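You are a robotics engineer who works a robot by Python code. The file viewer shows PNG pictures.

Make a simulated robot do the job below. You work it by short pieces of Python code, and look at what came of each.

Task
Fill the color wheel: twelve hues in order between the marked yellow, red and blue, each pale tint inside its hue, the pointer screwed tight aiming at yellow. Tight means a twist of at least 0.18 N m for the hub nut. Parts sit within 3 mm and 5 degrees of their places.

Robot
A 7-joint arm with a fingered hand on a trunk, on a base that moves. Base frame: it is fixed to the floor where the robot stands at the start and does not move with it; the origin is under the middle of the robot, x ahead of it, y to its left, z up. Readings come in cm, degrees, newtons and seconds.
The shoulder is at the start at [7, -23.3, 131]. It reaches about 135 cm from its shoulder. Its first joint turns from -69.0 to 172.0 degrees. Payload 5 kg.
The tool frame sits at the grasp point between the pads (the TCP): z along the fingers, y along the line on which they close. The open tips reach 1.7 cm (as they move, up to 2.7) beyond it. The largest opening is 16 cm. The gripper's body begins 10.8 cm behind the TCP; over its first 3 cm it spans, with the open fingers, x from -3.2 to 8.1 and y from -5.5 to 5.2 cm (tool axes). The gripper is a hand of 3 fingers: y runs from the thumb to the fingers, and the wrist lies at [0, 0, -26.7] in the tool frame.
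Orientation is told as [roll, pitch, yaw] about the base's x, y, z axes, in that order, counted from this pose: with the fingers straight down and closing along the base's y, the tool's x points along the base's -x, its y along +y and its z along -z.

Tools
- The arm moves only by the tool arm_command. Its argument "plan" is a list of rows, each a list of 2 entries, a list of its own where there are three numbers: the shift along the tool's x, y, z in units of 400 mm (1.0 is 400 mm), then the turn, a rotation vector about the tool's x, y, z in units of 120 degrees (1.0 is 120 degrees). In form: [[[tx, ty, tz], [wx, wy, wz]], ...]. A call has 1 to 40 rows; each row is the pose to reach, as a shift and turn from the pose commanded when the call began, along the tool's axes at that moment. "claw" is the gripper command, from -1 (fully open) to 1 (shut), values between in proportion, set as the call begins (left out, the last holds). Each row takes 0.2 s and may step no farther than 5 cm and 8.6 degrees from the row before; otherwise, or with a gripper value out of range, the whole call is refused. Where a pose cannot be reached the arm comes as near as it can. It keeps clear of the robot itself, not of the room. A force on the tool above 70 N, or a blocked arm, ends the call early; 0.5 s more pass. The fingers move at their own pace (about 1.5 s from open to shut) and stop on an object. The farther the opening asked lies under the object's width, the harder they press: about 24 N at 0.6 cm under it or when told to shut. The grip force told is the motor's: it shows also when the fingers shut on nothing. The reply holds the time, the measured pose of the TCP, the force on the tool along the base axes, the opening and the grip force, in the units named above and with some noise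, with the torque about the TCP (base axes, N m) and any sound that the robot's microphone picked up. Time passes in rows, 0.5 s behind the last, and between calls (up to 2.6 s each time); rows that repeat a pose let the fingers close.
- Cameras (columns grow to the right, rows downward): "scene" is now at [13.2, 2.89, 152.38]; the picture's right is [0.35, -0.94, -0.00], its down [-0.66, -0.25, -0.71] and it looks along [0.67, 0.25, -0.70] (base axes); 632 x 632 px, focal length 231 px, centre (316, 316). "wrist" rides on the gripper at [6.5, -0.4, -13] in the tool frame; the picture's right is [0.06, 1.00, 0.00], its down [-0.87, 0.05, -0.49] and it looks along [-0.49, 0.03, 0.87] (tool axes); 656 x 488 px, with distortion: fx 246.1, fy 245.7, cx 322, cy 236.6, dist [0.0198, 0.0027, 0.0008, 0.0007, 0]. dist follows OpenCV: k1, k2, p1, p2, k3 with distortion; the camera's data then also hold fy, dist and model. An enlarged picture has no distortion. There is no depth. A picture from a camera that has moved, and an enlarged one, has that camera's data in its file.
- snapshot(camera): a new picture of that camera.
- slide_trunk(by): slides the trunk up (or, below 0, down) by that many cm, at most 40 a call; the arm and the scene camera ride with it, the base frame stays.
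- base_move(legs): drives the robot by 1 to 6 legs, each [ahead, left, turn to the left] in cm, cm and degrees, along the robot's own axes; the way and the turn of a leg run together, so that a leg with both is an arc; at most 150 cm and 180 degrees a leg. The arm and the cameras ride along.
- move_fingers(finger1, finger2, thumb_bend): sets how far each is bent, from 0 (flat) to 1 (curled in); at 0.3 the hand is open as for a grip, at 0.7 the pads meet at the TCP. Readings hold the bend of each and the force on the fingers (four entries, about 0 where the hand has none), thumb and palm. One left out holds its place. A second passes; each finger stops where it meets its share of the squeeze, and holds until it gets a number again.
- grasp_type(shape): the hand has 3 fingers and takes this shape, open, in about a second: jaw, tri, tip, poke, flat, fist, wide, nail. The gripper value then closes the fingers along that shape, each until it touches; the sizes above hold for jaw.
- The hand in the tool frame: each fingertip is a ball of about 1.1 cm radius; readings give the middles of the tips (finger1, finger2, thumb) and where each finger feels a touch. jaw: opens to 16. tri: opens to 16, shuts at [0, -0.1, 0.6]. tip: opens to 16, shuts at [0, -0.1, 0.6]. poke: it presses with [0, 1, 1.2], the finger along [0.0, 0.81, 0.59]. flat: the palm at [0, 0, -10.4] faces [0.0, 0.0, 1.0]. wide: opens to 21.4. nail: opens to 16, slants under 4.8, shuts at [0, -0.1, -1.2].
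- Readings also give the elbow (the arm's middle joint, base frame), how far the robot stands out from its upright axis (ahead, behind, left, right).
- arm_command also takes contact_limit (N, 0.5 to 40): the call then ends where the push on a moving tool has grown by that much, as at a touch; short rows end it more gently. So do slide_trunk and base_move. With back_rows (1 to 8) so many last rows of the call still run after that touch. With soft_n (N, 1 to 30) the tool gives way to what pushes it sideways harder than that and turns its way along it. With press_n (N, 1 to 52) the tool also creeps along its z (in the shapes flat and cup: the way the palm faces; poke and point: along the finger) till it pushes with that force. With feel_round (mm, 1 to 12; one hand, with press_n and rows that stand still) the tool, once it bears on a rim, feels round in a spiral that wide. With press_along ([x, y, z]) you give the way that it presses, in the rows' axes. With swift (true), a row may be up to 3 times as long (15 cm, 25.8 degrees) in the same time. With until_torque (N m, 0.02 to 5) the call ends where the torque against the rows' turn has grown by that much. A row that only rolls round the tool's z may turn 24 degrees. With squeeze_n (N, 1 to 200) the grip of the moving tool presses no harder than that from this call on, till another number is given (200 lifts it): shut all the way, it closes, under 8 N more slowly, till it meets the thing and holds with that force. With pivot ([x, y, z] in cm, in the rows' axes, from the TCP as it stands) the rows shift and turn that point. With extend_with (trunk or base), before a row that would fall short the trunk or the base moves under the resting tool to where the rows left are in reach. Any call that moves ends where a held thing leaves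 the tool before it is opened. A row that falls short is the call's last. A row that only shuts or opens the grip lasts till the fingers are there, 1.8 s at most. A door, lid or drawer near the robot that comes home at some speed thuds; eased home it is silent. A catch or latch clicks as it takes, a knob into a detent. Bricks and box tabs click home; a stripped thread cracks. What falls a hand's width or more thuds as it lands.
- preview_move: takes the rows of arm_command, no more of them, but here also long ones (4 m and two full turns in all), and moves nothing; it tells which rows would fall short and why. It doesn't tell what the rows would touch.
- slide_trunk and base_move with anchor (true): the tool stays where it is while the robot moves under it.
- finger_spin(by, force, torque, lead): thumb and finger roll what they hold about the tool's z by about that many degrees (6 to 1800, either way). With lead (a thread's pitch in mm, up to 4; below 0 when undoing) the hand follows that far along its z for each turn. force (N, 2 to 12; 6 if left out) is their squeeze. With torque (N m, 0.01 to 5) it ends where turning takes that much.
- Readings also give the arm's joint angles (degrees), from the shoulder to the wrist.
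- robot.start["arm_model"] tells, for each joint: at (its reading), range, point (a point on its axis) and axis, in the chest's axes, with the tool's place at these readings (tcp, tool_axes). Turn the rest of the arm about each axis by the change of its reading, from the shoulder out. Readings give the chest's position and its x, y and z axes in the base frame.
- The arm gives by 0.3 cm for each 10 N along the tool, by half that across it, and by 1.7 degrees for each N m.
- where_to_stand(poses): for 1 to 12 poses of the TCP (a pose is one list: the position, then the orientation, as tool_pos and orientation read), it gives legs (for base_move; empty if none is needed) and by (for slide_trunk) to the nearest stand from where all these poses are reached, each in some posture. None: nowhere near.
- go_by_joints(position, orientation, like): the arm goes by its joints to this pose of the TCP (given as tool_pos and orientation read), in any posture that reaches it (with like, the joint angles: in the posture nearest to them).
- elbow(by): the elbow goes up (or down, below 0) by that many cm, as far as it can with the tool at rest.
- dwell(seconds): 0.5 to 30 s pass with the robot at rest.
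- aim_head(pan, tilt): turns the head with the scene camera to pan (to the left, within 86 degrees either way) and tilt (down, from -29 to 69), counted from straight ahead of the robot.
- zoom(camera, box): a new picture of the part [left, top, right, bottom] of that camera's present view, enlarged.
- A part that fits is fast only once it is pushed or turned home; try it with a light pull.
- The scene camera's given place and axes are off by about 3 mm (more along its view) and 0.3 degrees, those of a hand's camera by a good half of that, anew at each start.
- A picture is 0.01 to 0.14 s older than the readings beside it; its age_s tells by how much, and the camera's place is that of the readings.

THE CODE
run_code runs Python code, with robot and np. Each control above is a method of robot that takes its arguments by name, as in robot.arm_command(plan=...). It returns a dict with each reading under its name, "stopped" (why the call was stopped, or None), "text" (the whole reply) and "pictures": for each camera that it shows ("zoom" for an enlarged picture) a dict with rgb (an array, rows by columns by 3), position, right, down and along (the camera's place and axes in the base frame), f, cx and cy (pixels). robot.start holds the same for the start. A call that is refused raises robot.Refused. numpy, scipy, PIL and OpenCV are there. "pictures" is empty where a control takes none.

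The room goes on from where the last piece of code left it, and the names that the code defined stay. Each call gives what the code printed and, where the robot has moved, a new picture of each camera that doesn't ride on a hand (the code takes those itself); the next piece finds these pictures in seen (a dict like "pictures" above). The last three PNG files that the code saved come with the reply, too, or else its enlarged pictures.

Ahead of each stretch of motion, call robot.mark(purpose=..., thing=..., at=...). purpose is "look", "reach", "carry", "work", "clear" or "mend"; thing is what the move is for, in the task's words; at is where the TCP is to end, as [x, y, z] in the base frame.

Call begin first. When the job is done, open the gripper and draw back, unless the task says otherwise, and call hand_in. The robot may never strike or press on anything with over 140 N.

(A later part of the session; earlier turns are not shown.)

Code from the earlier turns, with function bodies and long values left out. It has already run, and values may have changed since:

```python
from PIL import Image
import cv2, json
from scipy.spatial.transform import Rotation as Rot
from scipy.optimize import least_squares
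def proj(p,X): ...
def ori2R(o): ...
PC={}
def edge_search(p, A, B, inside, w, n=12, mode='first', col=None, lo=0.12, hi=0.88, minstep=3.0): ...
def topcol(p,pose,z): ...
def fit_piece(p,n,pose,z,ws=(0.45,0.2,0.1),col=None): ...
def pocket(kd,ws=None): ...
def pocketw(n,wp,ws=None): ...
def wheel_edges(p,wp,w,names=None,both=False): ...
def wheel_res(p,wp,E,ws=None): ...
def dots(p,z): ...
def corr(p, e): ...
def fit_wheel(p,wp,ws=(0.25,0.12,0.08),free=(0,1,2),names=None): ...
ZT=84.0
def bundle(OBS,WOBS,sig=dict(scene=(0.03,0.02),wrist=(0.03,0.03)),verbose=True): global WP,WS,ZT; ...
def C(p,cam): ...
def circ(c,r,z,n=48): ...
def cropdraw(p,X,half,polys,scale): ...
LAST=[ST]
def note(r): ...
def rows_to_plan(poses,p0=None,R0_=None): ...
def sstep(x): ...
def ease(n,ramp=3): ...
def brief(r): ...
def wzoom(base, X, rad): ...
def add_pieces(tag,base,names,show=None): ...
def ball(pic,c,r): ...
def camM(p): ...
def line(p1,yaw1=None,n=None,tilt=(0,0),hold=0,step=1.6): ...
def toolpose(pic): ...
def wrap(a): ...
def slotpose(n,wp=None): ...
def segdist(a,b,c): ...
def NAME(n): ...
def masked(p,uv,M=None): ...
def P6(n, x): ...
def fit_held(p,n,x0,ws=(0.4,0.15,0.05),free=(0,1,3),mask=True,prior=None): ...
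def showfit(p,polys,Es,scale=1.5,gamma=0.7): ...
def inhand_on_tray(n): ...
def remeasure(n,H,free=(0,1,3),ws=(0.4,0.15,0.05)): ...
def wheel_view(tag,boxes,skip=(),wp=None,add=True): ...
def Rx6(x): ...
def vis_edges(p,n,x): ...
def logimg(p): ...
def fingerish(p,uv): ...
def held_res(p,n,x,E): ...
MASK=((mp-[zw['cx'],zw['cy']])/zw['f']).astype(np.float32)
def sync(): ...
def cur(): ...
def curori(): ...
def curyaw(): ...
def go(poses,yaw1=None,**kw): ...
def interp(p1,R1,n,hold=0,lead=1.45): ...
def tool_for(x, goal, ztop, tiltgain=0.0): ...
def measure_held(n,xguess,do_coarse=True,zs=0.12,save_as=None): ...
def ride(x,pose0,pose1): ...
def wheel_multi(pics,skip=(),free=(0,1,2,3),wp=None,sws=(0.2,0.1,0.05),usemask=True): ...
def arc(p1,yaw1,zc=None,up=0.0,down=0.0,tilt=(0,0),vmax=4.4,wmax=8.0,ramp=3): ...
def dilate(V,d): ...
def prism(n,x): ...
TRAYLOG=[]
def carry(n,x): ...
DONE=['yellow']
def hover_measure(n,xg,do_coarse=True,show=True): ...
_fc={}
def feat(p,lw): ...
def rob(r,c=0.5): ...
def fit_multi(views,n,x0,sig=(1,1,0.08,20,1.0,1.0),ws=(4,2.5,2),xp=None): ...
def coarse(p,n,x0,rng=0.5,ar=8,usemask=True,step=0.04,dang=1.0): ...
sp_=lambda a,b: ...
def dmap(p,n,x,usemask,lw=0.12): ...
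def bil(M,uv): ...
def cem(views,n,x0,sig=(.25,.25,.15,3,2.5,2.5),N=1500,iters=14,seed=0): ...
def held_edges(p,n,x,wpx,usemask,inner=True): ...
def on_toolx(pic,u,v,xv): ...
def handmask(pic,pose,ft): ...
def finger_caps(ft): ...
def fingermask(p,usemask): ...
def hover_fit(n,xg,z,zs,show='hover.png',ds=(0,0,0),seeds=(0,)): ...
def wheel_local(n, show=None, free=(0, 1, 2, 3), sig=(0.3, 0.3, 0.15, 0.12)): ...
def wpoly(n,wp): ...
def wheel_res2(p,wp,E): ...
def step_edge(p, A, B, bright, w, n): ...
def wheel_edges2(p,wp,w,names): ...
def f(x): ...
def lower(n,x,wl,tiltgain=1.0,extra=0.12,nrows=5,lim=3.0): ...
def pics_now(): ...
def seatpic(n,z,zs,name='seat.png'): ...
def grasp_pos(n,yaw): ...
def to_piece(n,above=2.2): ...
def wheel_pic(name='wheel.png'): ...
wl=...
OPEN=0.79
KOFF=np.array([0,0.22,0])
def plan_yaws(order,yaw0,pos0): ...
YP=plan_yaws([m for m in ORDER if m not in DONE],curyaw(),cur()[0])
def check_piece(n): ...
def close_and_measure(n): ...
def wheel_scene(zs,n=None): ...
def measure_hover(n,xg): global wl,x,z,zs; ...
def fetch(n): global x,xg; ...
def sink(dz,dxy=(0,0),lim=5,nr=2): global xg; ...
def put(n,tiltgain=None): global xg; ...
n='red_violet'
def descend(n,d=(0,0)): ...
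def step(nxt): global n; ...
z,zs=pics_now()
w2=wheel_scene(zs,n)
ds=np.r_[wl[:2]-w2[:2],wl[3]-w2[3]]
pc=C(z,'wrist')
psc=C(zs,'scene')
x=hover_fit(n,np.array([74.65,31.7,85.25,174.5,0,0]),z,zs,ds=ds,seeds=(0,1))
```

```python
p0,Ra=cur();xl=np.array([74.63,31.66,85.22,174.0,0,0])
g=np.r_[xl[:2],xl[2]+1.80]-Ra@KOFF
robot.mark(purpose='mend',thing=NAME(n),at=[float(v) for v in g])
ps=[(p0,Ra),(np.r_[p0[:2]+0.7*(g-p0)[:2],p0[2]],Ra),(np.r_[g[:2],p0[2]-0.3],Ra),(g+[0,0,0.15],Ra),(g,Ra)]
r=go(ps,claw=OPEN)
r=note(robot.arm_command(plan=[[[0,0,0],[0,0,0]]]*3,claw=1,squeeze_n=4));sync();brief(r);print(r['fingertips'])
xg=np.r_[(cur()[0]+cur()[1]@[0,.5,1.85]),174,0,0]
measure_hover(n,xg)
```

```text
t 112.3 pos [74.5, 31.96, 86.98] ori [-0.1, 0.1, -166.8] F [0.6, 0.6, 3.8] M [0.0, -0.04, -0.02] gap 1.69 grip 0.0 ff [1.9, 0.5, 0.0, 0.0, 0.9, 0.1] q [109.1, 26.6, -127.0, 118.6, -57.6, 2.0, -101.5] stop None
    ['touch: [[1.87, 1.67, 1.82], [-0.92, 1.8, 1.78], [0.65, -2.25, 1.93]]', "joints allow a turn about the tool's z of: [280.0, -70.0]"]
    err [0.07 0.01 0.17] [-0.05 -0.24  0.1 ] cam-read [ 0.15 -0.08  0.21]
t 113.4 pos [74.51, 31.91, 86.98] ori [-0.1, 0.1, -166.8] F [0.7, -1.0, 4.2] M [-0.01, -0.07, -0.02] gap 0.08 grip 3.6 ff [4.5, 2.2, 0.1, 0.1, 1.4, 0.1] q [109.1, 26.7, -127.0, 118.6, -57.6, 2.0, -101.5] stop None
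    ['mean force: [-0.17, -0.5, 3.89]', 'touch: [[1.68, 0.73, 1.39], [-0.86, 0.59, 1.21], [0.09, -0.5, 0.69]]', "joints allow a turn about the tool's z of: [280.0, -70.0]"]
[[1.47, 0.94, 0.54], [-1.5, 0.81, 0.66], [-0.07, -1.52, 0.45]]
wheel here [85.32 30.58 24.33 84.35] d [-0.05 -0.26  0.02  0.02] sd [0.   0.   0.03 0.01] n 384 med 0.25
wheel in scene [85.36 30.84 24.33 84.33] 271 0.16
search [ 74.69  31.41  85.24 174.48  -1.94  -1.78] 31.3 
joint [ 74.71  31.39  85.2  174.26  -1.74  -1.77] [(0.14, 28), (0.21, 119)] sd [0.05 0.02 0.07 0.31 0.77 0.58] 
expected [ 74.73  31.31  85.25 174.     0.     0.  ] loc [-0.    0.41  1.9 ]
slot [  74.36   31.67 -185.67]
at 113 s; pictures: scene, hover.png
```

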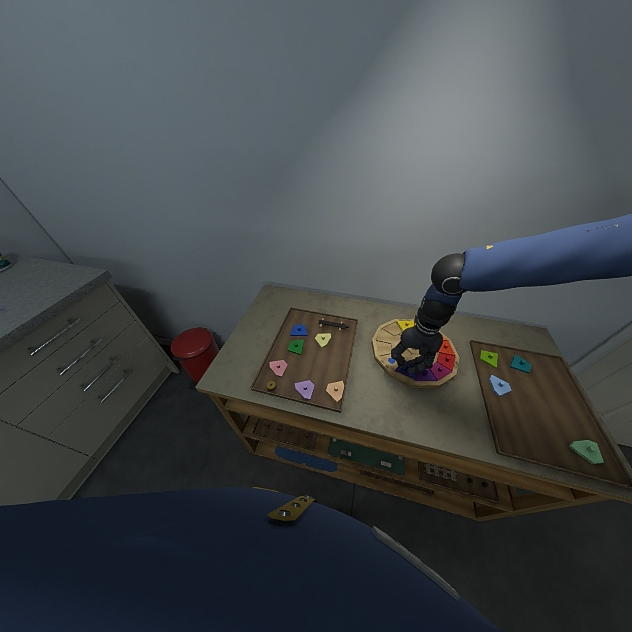

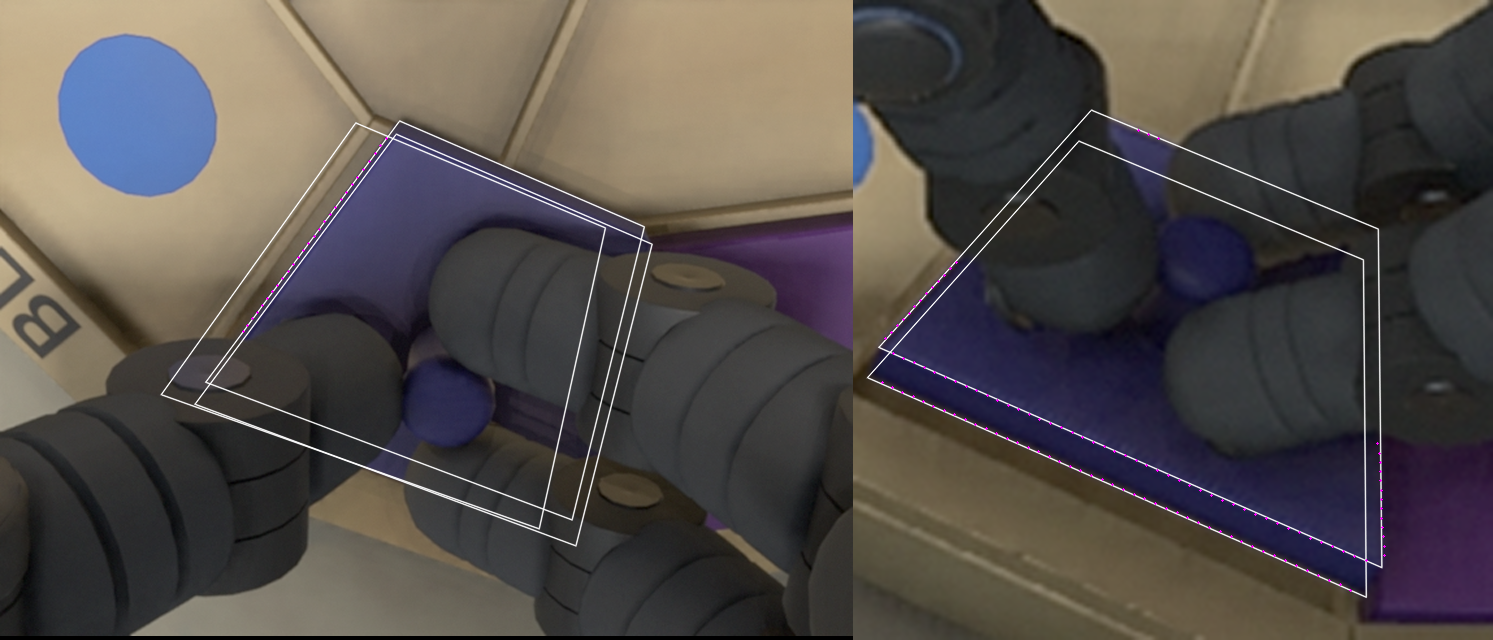

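```python
sp=slotpose(n,wl);p1,R1=tool_for(x,sp,wl[3]+0.8+0.35);p0,Ra=cur();pose0=cur()
robot.mark(purpose='mend',thing=NAME(n),at=[float(v) for v in p1])
r=go([(np.r_[p0[:2],p1[2]-0.1],Ra),(np.r_[(p0[:2]+p1[:2])/2,p1[2]],R1),(p1,R1)]);print(r['fingertips'])
xg=ride(x,pose0,cur());measure_hover(n,xg)
```

```text
t 114.7 pos [74.22, 32.06, 87.28] ori [-0.2, 0.0, -166.8] F [-0.1, -0.3, -1.0] M [0.0, -0.01, 0.02] gap 0.13 grip 3.8 ff [2.7, 1.8, 0.1, 0.0, 2.7, 0.2] q [109.2, 26.5, -126.7, 118.9, -57.7, 2.1, -101.0] stop None
    ['touch: [[0.77, 0.76, 0.63], [-0.58, 0.49, 0.58], [0.01, -0.34, 0.64]]', "joints allow a turn about the tool's z of: [270.0, -70.0]"]
    err [ 0.05  0.12 -0.03] [ 0.07  0.12 -0.1 ] cam-read [0.09 0.12 0.09]
[[1.52, 1.07, 0.55], [-1.48, 0.58, 0.62], [0.0, -1.31, 0.42]]
wheel here [85.33 30.63 24.28 84.43] d [-0.04 -0.21 -0.03  0.1 ] sd [0.   0.   0.03 0.01] n 370 med 0.26
wheel in scene [85.37 30.85 24.32 84.33] 268 0.16
search [ 74.59  31.63  85.3  174.59  -2.38  -1.21] 32.8 
joint [ 74.6   31.61  85.26 174.41  -2.05  -0.82] [(0.26, 55), (0.16, 119)] sd [0.01 0.01 0.02 0.23 0.64 0.56] 
expected [ 74.41  31.78  85.47 174.22  -1.67  -1.64] loc [0.14 0.63 2.11]
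slot [  74.38   31.73 -185.72]
at 115 s; pictures: scene, hover.png
```

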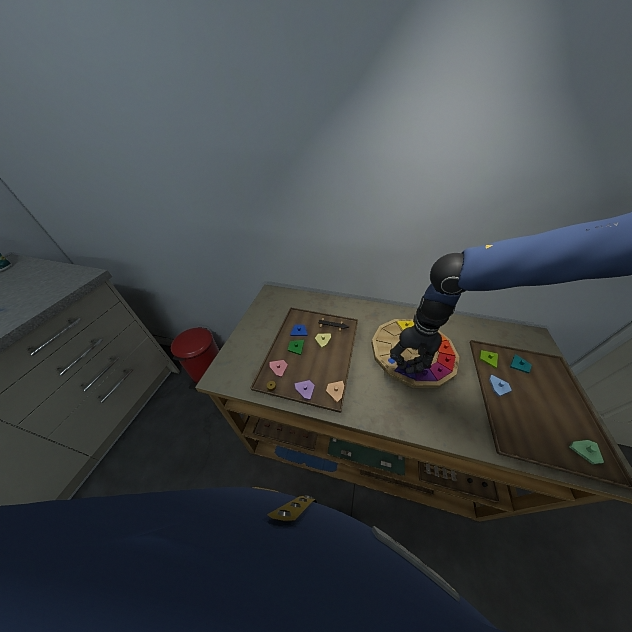

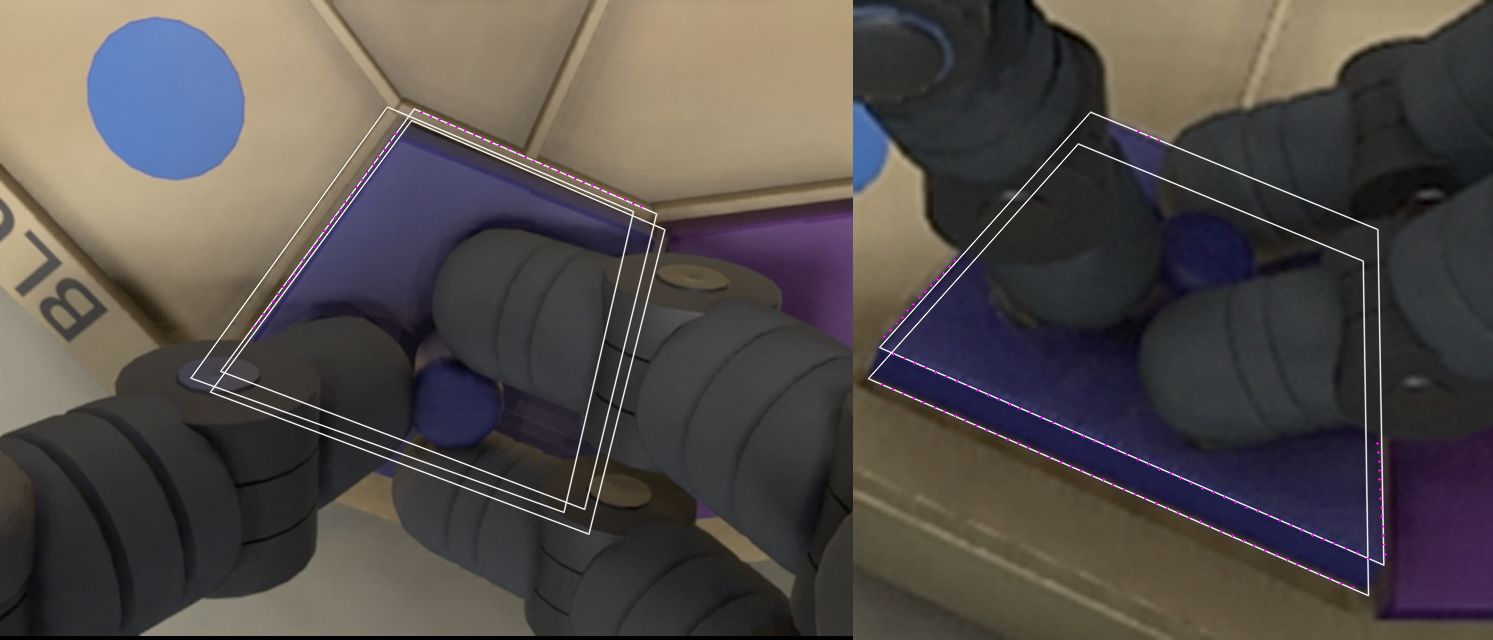

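```python
def top_edges(p,n,x,wpx):
    TB=prism(n,x);K=len(TB[0]);E=[];d=dmap(p,n,x,True,lw=0.6)
    qs=dict(p);qs['rgb']=np.repeat(d[0][...,None],3,2)*58
    for k in range(K):
        A,B_=TB[0][k],TB[0][(k+1)%K]
        e=edge_search(qs,A,B_,TB[0].mean(0),wpx,n=int(4+6*np.linalg.norm(A-B_)),mode='first',lo=0.03,hi=0.97,minstep=2.5)
        if len(e):
            a,b=proj(p,[A,B_]);t=(b-a)/np.linalg.norm(b-a);nv=np.array([-t[1],t[0]])
            e=e[(bil(d[1],(e+1.5*nv)[None])[0]>.5)&(bil(d[1],(e-1.5*nv)[None])[0]>.5)]
        if len(e)>1: E.append(((k,0),e))
    return E
def refit_top(n,x0,show='hover.png',ws=(10,5,3)):
    w2=wheel_scene(zs,n);pc=C(z,'wrist');psc=C(zs,'scene');psc['position']=psc['position']+np.r_[wl[:2]-w2[:2],wl[3]-w2[3]];psc['hm']=handmask(psc,toolpose(z),LAST[0]['fingertips'])
    x=np.array(x0,float);xp=x.copy()
    for w in ws:
        Es=[top_edges(pc,n,x,w),held_edges(psc,n,x,min(w*0.5,3),False)]
        def f(y):
            out=[]
            for p,E in zip((pc,psc),Es):
                wts=np.concatenate([np.zeros(0)]+[np.full(len(e),np.sqrt(min(1,6/len(e)))) for k,e in E]);out.append(wts*rob(held_res(p,n,y,E),0.25*w)/0.8)
            return np.concatenate(out+[(y-xp)/np.array((1,1,.15,20,1.5,1.5))])
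        x=least_squares(f,x).x
    p,R=toolpose(z);print('top fit',x,[round(float(np.median(abs(held_res(q,n,x,E)))),2) for q,E in zip((pc,psc),Es)],'loc',R.T@(x[:3]-p),'slot',slotpose(n,wl))
    a=showfit(pc,list(prism(n,x))+[pocketw(n,wl)],Es[0],1.3,0.55)
    u,v=proj(psc,x[:3])[0];u0=int(np.clip(u-80,0,632-160));v0=int(np.clip(v-80,0,632-160))
    q=dict(psc);q['rgb']=psc['rgb'][v0:v0+160,u0:u0+160];q['cx']-=u0;q['cy']-=v0
    b=showfit(q,list(prism(n,x)),[(k,e-[u0,v0]) for k,e in Es[1]],4,0.55)
    im=np.zeros((640,a.shape[1]+640,3),np.uint8);im[:a.shape[0],:a.shape[1]]=a;im[:b.shape[0],a.shape[1]:a.shape[1]+b.shape[1]]=b
    Image.fromarray(im).save(show);return x
x=refit_top(n,np.array([74.43,31.7,85.47,174.3,-1,-1]))
```

```text
wheel in scene [85.37 30.85 24.32 84.33] 268 0.16
top fit [ 74.26  31.74  85.71 176.05   0.15  -0.55] [1.47, 0.23] loc [-0.16  0.42  1.66] slot [  74.38   31.73 -185.72]
at 115 s; pictures: hover.png
```

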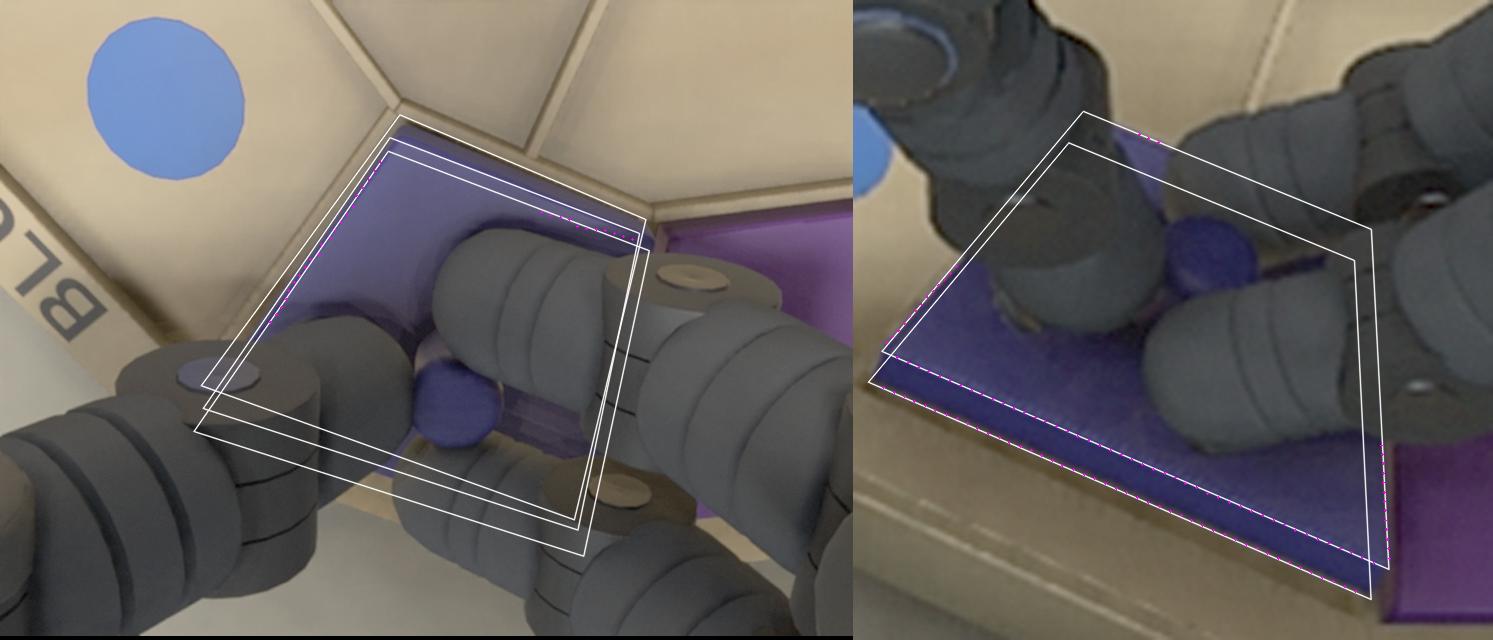

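```python
def chroma(p):
    key=(id(p['rgb']),'c')
    if key not in _fc:
        L=np.log(cv2.GaussianBlur(p['rgb'].astype(np.float32),(0,0),0.8)+4);_fc[key]=(L-L.mean(2,keepdims=True),p['rgb'])
    return _fc[key][0]
THR=[0.62]
def woodchroma(p):
    F=chroma(p);h=np.degrees(np.arctan2(F[...,1]-F[...,2],F[...,0]-F[...,1]));s=F[...,0]-F[...,2]
    sel=(s>0.3)&(s<0.85)&(h>50)&(h<75)&(p['rgb'].max(2)>70)
    return np.median(F[sel],0) if sel.sum()>500 else np.array([.23,.06,-.29])
def dmap(p,n,x,usemask,lw=0.12):
    F=chroma(p);fm=fingermask(p,usemask)
    T,_=prism(n,x);t=np.zeros(fm.shape,np.uint8);cv2.fillPoly(t,[np.round(proj(p,x[:3]+(T-x[:3])*0.8)).astype(np.int32)],1)
    sel=(t>0)&(fm==0)
    if sel.sum()<30: return None
    cp=np.median(F[sel],0);cw=woodchroma(p);u=cw-cp;L=np.linalg.norm(u);u/=L
    a=(F-cp)@u;b=np.linalg.norm(F-cp-a[...,None]*u,axis=2)
    D=np.hypot(np.maximum(a,0),0.8*b)/L
    return (0.6/(1+np.exp(-(D-THR[0])/0.13))).astype(np.float32),(1-fm).astype(np.float32),cp
w2=wheel_scene(zs,n);x=hover_fit(n,xg,z,zs,ds=np.r_[wl[:2]-w2[:2],wl[3]-w2[3]]);print(slotpose(n,wl))
d1=dmap(C(z,'wrist'),n,x,True);Image.fromarray((d1[0]*400*(0.3+0.7*d1[1])).astype(np.uint8)).save('a.png')
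```

```text
wheel in scene [85.37 30.85 24.32 84.33] 268 0.16
search [ 74.43  31.69  85.5  174.87  -1.78  -0.54] 32.9 
joint [ 74.46  31.68  85.46 174.95  -1.55  -0.54] [(0.09, 27), (0.24, 119)] sd [0.05 0.03 0.07 0.31 0.76 0.57] 
expected [ 74.41  31.78  85.47 174.22  -1.67  -1.64] loc [0.02 0.53 1.91]
[  74.38   31.73 -185.72]
at 115 s; pictures: hover.png, a.png
```

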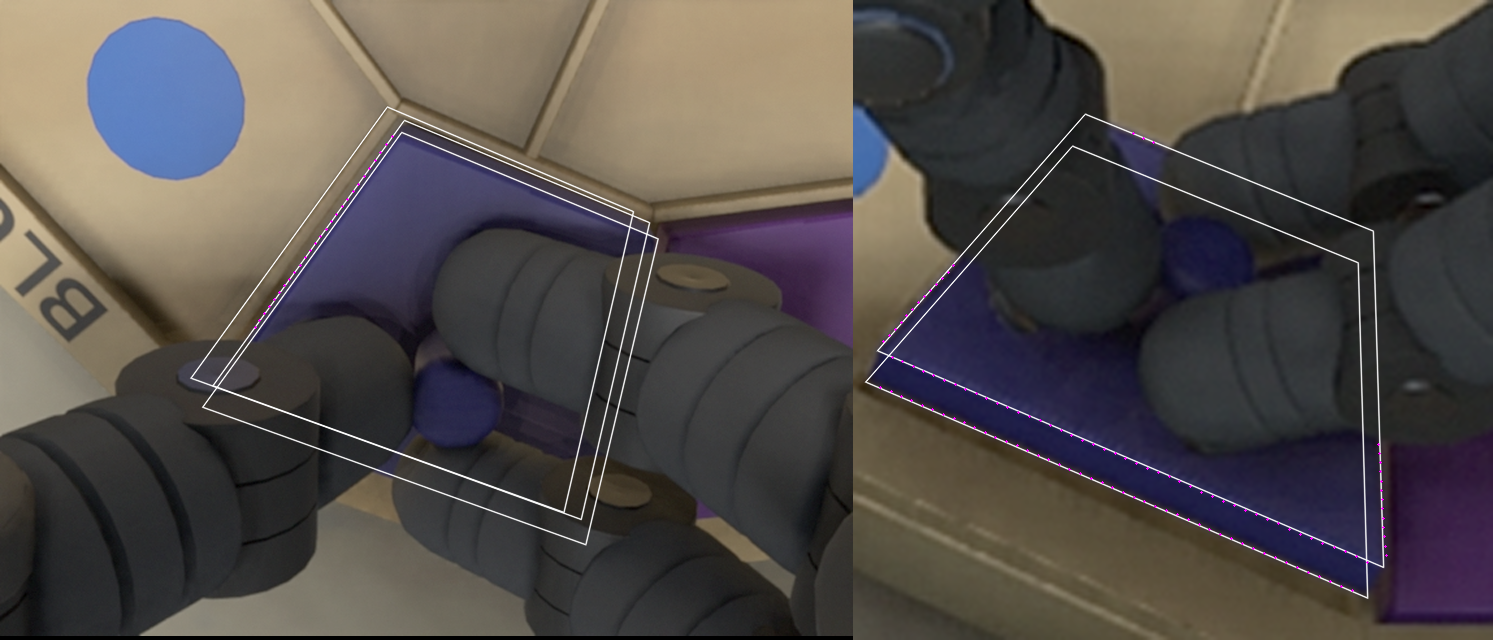

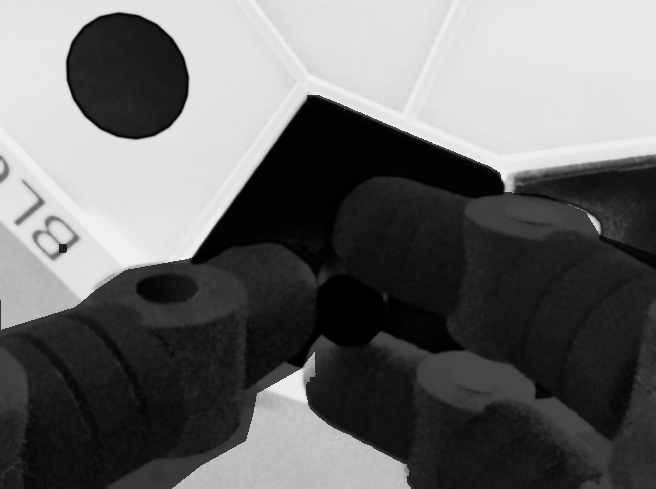

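```python
def fingermask(p,usemask):
    if not usemask: return p.get('hm',np.zeros(p['rgb'].shape[:2],np.uint8))
    c=cv2.GaussianBlur(p['rgb'].astype(np.float32),(0,0),0.8);mx=c.max(2);mn=c.min(2)
    s=np.zeros(mx.shape,np.uint8);cv2.fillPoly(s,[np.round(MASK*p['f']+[p['cx'],p['cy']]).astype(np.int32)],1)
    m=((mx<75)&(mx-mn<0.25*mx+2)&(c[...,2]>=c[...,0]-6)).astype(np.uint8)
    m=cv2.morphologyEx(m,cv2.MORPH_OPEN,np.ones((7,7),np.uint8));m=cv2.dilate(m,np.ones((5,5),np.uint8))
    return (m&cv2.dilate(s,np.ones((45,45),np.uint8)))|s
x=hover_fit(n,xg,z,zs,ds=np.r_[wl[:2]-w2[:2],wl[3]-w2[3]])
if np.linalg.norm(x[:2]-[74.45,31.69])<0.07:
    sp=slotpose(n,wl);xx=x.copy();xx[:2]+=(Rx6(x)@[0,0,-0.6])[:2]
    p1,R1=tool_for(xx,sp,wl[3]+0.3-0.04);p0,Ra=cur();pose0=cur()
    robot.mark(purpose='mend',thing=NAME(n),at=[float(v) for v in p1])
    r=go([(np.r_[p1[:2],p0[2]-s*(p0[2]-p1[2])],R1) for s in (0.05,0.3,0.65,1)],contact_limit=9)
    xg=ride(xx,pose0,cur());print('above seat',xg[2]-wl[3]-.3);z,zs=pics_now();seatpic(n,z,zs)
```

```text
search [ 74.44  31.69  85.51 174.85  -1.97  -0.92] 42.7 
joint [ 74.43  31.69  85.49 174.99  -1.61  -0.57] [(0.11, 56), (0.24, 119)] sd [0.01 0.01 0.02 0.19 0.63 0.57] 
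expected [ 74.41  31.78  85.47 174.22  -1.67  -1.64] loc [0.   0.51 1.88]
t 115.7 pos [74.14, 32.34, 86.57] ori [-0.1, -0.1, -167.3] F [0.2, -0.2, 3.7] M [0.06, 0.01, 0.02] gap 0.15 grip 3.7 ff [3.7, 2.5, 0.0, 0.1, 4.7, 0.1] q [108.5, 26.4, -126.8, 118.7, -57.6, 1.6, -100.7] stop None
    ['touch: [[0.84, 0.65, 0.88], [-0.76, 0.53, 0.59], [0.14, -0.92, 1.21]]', "joints allow a turn about the tool's z of: [270.0, -70.0]"]
    err [-0.09  0.07  0.02] [0.1  0.11 0.23] cam-read [ 0.02 -0.04  0.01]
above seat -0.025584258780060043
at 116 s; pictures: scene, hover.png, seat.png
```

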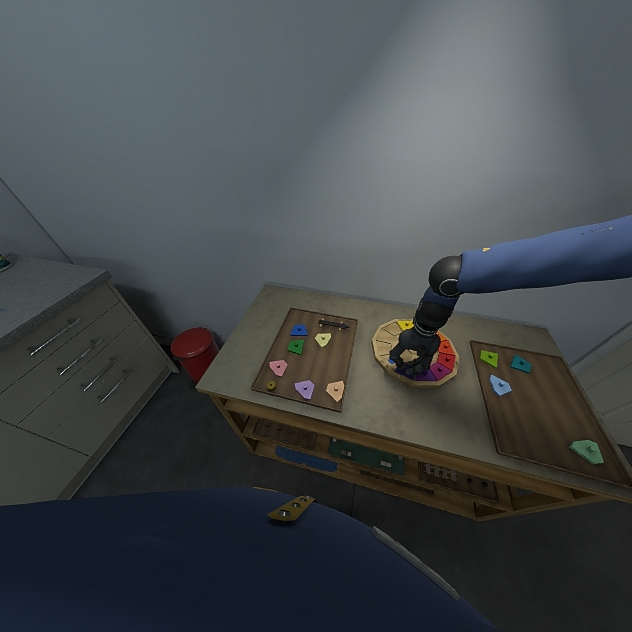

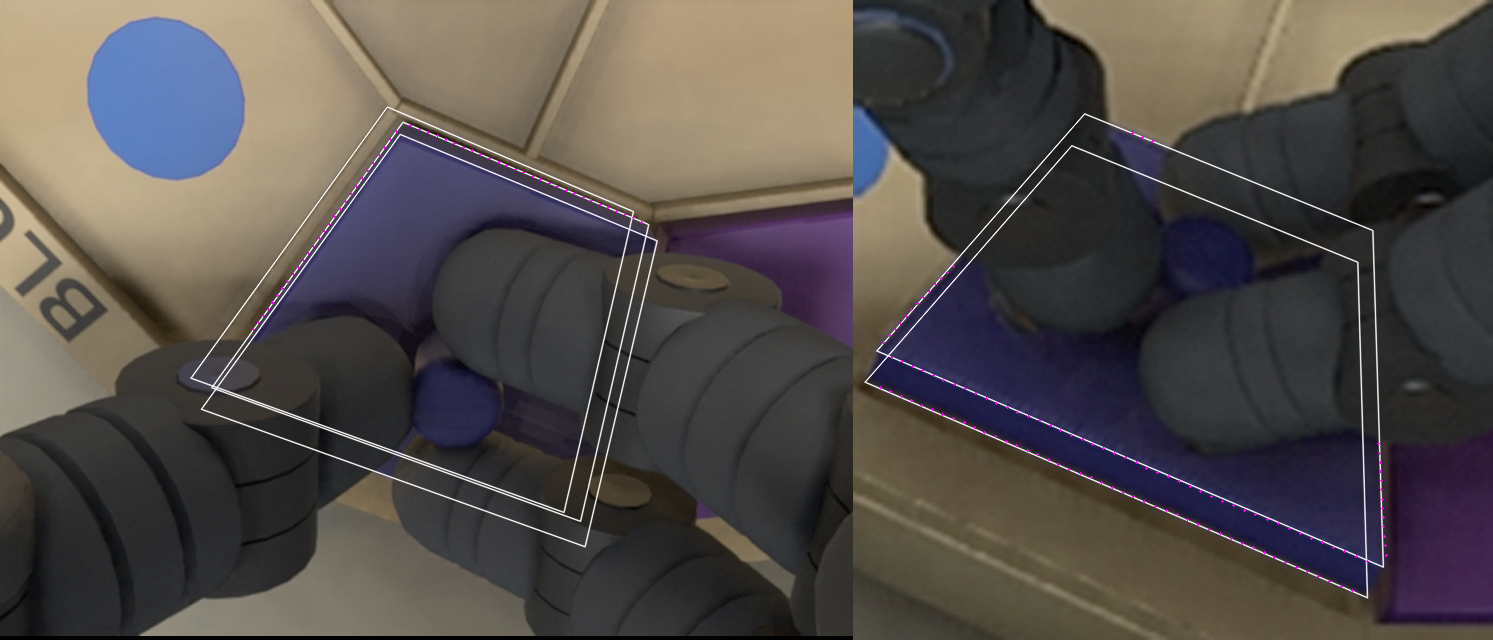

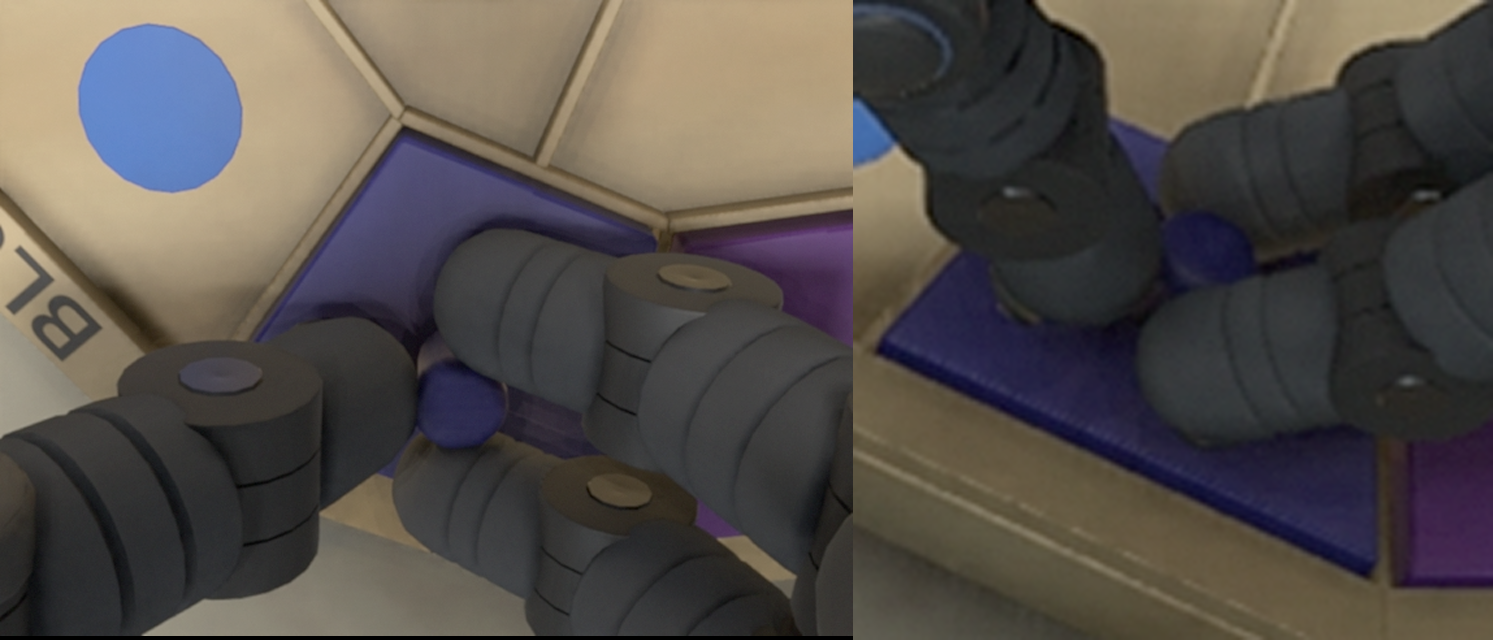

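```python
DONE.append('blue_violet')
def descend(n,d=(0,0)):
    yw=YP[n][0];g=grasp_pos(n,yw)+np.r_[d,0];p0,_=cur();R1=ori2R([0,0,yw])
    g[2]=p0[2]+85.17-(0.75*LAST[0]['tool_pos'][2]+0.25*(p0[2]-0.07))
    r=go([(np.r_[g[:2],p0[2]+s*(g[2]-p0[2])],R1) for s in (0.35,0.75,0.94,1)])
    for i in range(2):
        ff=r['finger forces']
        if ff[0]+ff[1]+ff[4]>0.9: break
        p0,Ra=cur();r=go([(p0-[0,0,0.13],Ra)])
    return r
def close_and_measure(n):
    r=note(robot.arm_command(plan=[[[0,0,0],[0,0,0]]]*3,claw=1,squeeze_n=4));sync();brief(r);print('    tips',r['fingertips'],'z',cur()[0][2])
    z=robot.zoom(camera='wrist',box=[222,130,422,279])['pictures']['zoom'];pc=C(z,'wrist');p,R=cur()
    xg=np.r_[(p+R@[0,0.45,0])[:2],ZT,PC[n][2],0,0]
    x1,sc=cem([(pc,True,1)],n,xg,sig=(.15,.15,.05,3,.5,.5),N=800)
    o=fit_multi([(pc,True,1)],n,x1,sig=(1,1,.1,20,.5,.5),ws=(3,2));x=o[0]
    print('on tray',n,x,o[2],'dz',round(x[2]-ZT,2),'turned',round(wrap(x[3]-PC[n][2]),1),'loc',R.T@(x[:3]-p))
    if np.linalg.norm(x[:2]-xg[:2])>0.45 or abs(wrap(x[3]-xg[3]))>7: print('fit doubtful, using guess');x=xg
    TRAYLOG.append((n,z,x.copy(),p.copy()))
    ff=r['finger forces'];ok=min(ff[0],ff[1],ff[4])>0.25 and r['finger_gap']<0.8 and r['fingertips'][2][1]>-1.7
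    return ok,x
n='blue';fetch(n)
```

```text
t 120.6 pos [75.95, 73.7, 87.16] ori [0.0, 0.2, 130.3] F [1.1, -0.8, 0.3] M [0.01, -0.01, -0.01] gap 1.59 grip 0.2 ff [0.1, 0.0, 0.1, 0.1, 0.1, 0.0] q [98.2, -11.4, -111.2, 80.3, -68.9, 11.3, -33.3] stop None
    ["joints allow a turn about the tool's z of: [210.0, -160.0]"]
    err [ 0.07 -0.08 -0.17] [-0.15 -0.07  0.24] cam-read [ 0.13 -0.01  0.13]
seen blue [ 75.85  73.58  83.55 203.88  -0.01  -0.  ] [(0.41, 61)] d [ 0.01 -0.05] sd [0.01 0.01 0.04]
t 121.9 pos [75.91, 73.74, 85.31] ori [0.0, 0.1, 129.7] F [0.1, -0.4, 2.4] M [0.02, 0.01, 0.03] gap 1.6 grip 0.1 ff [0.7, 0.8, 0.0, 0.0, 1.0, 0.0] q [97.6, -11.8, -112.6, 79.9, -67.6, 11.2, -32.6] stop None
    ['touch: [[1.37, 1.62, 1.9], [-1.57, 1.67, 1.98], [-0.2, -2.28, 1.87]]', "joints allow a turn about the tool's z of: [210.0, -160.0]"]
    err [0.09 0.05 0.01] [-0.2  -0.05 -0.27] cam-read [ 0.19  0.04 -0.01]
t 123.0 pos [76.07, 73.74, 85.27] ori [0.0, 0.1, 129.7] F [1.4, 1.5, 2.0] M [0.09, -0.07, 0.01] gap 0.25 grip 4.3 ff [1.9, 1.5, 0.0, 0.0, 5.5, 0.0] q [97.6, -11.8, -112.6, 79.9, -67.5, 11.1, -32.6] stop None
    ['mean force: [0.37, 0.54, 3.07]', 'touch: [[0.7, 0.59, 0.54], [-0.63, 0.72, 0.49], [-0.15, -0.97, 1.3]]', "joints allow a turn about the tool's z of: [210.0, -160.0]"]
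    tips [[1.5, 1.05, 0.6], [-1.51, 0.92, 0.63], [-0.01, -1.32, 0.41]] z 85.24884650310867
on tray blue [ 75.82  73.55  83.48 204.37  -0.82   0.07] [(0.14, 60)] dz 0.04 turned -0.0 loc [-0.04  0.4   1.76]
t 127.0 pos [76.49, 37.15, 87.51] ori [0.2, -0.2, 69.6] F [0.2, -0.7, -0.1] M [-0.02, 0.0, 0.02] gap 0.02 grip 4.3 ff [3.0, 1.9, 0.1, 0.0, 2.9, 0.0] q [99.7, 25.8, -112.8, 113.1, -69.7, 0.7, 20.7] stop None
    ['touch: [[0.75, 0.56, 0.58], [-0.6, 0.63, 0.64], [-0.12, -0.3, 0.64]]', "joints allow a turn about the tool's z of: [150.0, -200.0]"]
    err [-0.36  0.02 -0.21] [0.01 0.07 0.14] cam-read [-0.06 -0.04  0.06]
    tips [[1.56, 0.86, 0.63], [-1.51, 0.92, 0.63], [0.04, -1.3, 0.52]]
wheel here [85.25 30.82 24.46 84.32] d [-0.11 -0.02  0.15 -0.01] sd [0.   0.   0.03 0.01] n 278 med 0.25
wheel in scene [85.36 30.84 24.33 84.33] 245 0.2
search [ 76.05  37.34  85.62 146.06  -0.45   0.32] 51.4 
joint [ 76.04  37.34  85.63 146.08  -0.72   0.22] [(0.24, 61), (0.18, 136)] sd [0.01 0.01 0.02 0.24 0.43 0.47] 
expected [ 76.07  37.29  85.76 144.45  -0.17   0.72] loc [-0.08  0.44  1.94]
slot [  76.3    37.22 -215.54]
at 127 s; pictures: scene, wheel.png, hover.png
```

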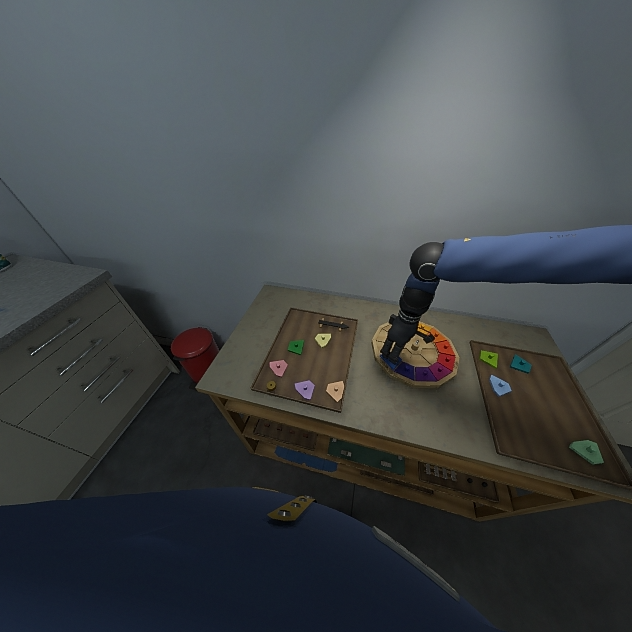

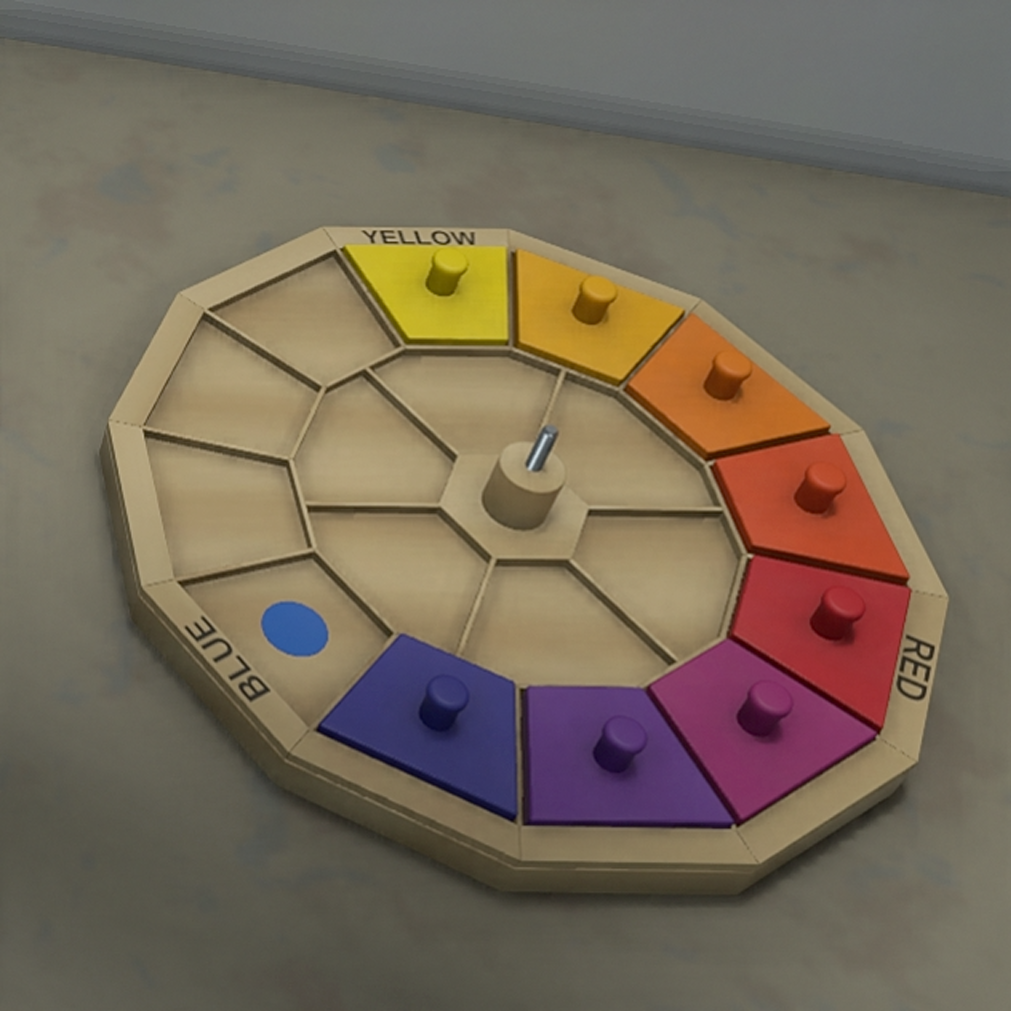

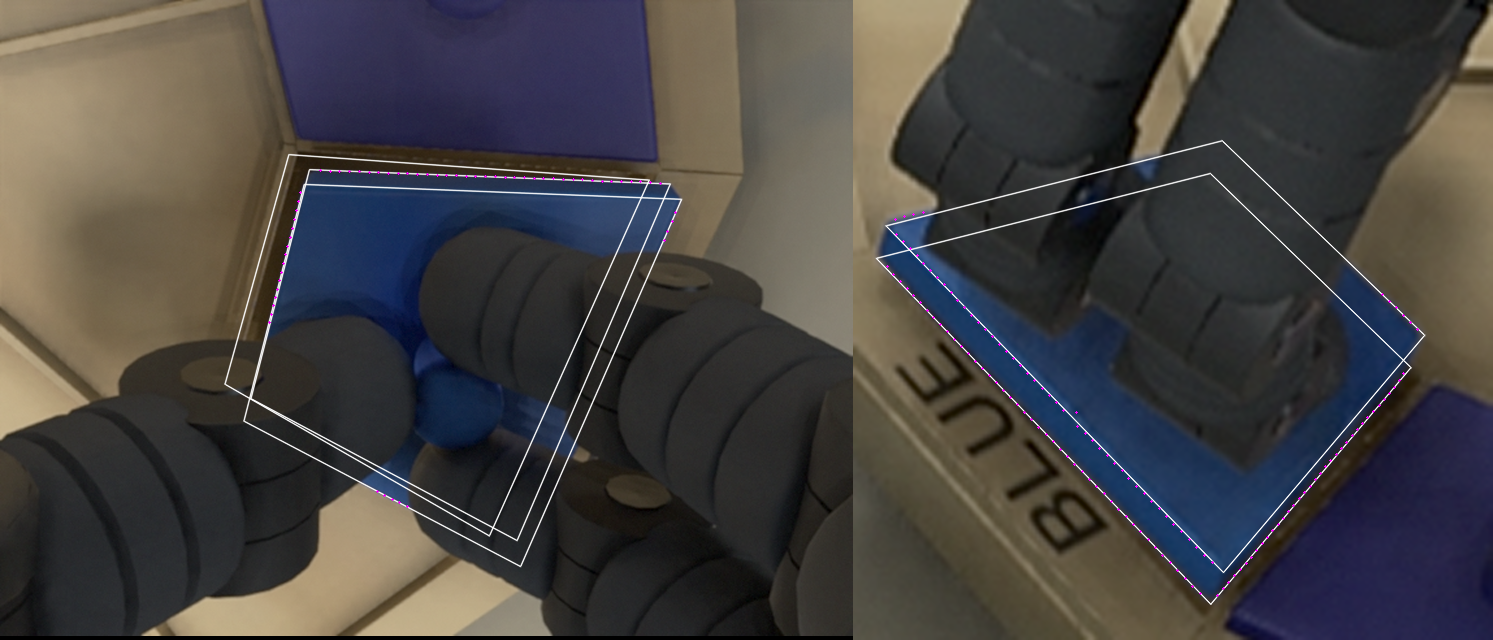

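```python
def lower(n,x,wl,tiltgain=1.0,extra=0.12,nrows=5,lim=3.0):
    sp=slotpose(n,wl);p1,R1=tool_for(x,sp,wl[3]+0.3-extra,tiltgain);pose0=cur()
    p0,Ra=pose0;w=Rot.from_matrix(R1@Ra.T).as_rotvec();ps=[];gap=x[2]-0.8-wl[3];tot=p0[2]-p1[2]
    for h,dz in [(0.6,0.2*gap),(1,0.5*gap),(1,gap-0.08),(1,gap+0.25),(1,tot)]:
        ps.append((np.r_[p0[:2]+h*(p1-p0)[:2],p0[2]-dz],Rot.from_rotvec(w*h).as_matrix()@Ra))
    robot.mark(purpose='carry',thing=NAME(n),at=[float(v) for v in p1])
    r=go(ps,contact_limit=lim)
    xg=ride(x,pose0,cur());print('expected',xg,'slot',sp,'top above seat',round(xg[2]-wl[3]-0.3,2),'touch',r.get('touch'))
    return xg
step('blue_green')
```

```text
t 128.5 pos [76.77, 36.98, 86.57] ori [0.2, -0.1, 68.4] F [1.3, -1.4, 0.6] M [0.01, -0.06, -0.03] gap 0.01 grip 3.0 ff [2.8, 2.5, 0.1, 0.0, 5.2, 0.0] q [98.8, 25.8, -112.9, 112.4, -69.4, 0.1, 21.3] stop None
    ['touch: [[0.67, 0.65, 0.6], [-0.72, 0.75, 0.61], [-0.01, -0.81, 1.16]]', "joints allow a turn about the tool's z of: [150.0, -200.0]"]
    err [0.04 0.07 0.08] [0.22 0.05 0.25] cam-read [-0.05  0.08  0.03]
expected [ 76.33  37.29  84.66 144.7   -0.5    0.29] slot [  76.3    37.22 -215.54] top above seat 0.04 touch [[0.67, 0.65, 0.6], [-0.72, 0.75, 0.61], [-0.01, -0.81, 1.16]]
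== seated blue
t 133.2 pos [94.68, -4.39, 87.41] ori [0.3, 0.1, -0.3] F [0.7, 0.0, 0.0] M [0.05, 0.02, -0.02] gap 1.91 grip 0.1 ff [0.0, 0.1, 0.1, 0.1, 0.1, 0.1] q [103.3, 51.5, -121.1, 88.0, -69.5, 8.8, 40.9] stop None
    ["joints allow a turn about the tool's z of: [130.0, -220.0]"]
    err [-0.11 -0.17  0.01] [ 0.08  0.11 -0.26] cam-read [ 0.09 -0.04  0.06]
seen blue_green [94.86 -4.1  83.49 71.7   0.01  0.  ] [(0.51, 29)] d [-0.02 -0.06] sd [0.28 0.09 0.05]
t 134.5 pos [94.8, -4.32, 85.28] ori [0.0, -0.2, -0.4] F [0.8, -0.1, 4.4] M [-0.02, -0.01, 0.03] gap 1.87 grip 4.4 ff [1.2, 0.9, 0.0, 0.0, 1.3, 0.0] q [101.8, 50.9, -121.8, 87.4, -67.7, 7.8, 41.1] stop None
    ['touch: [[1.56, 1.65, 1.81], [-1.4, 1.67, 1.79], [0.06, -2.35, 1.73]]', "joints allow a turn about the tool's z of: [130.0, -220.0]"]
    err [-0.04  0.11  0.07] [-0.13 -0.03 -0.32] cam-read [0.03 0.11 0.02]
t 135.2 pos [94.78, -4.28, 85.06] ori [-0.1, -0.2, -0.4] F [0.2, 0.4, 1.7] M [-0.01, 0.05, 0.0] gap 1.87 grip 4.1 ff [0.2, 0.2, 0.0, 0.0, 1.1, 0.0] q [101.7, 50.9, -121.8, 87.5, -67.7, 7.7, 41.1] stop None
    ['mean force: [0.05, -0.51, 1.98]', 'touch: [-, -, [0.06, -1.98, 1.68]]', "joints allow a turn about the tool's z of: [130.0, -220.0]"]
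    tips [[1.51, 1.67, 0.5], [-1.48, 1.77, 0.43], [-0.01, -1.77, 0.29]] z 85.18817163936538
on tray blue_green [94.94 -4.05 83.48 72.8   0.45  0.4 ] [(0.1, 60)] dz 0.04 turned 0.1 loc [-0.17  0.19  1.7 ]
GRIP DOUBTFUL
at 135 s; pictures: scene, seat.png, wheel.png, grip.png
```

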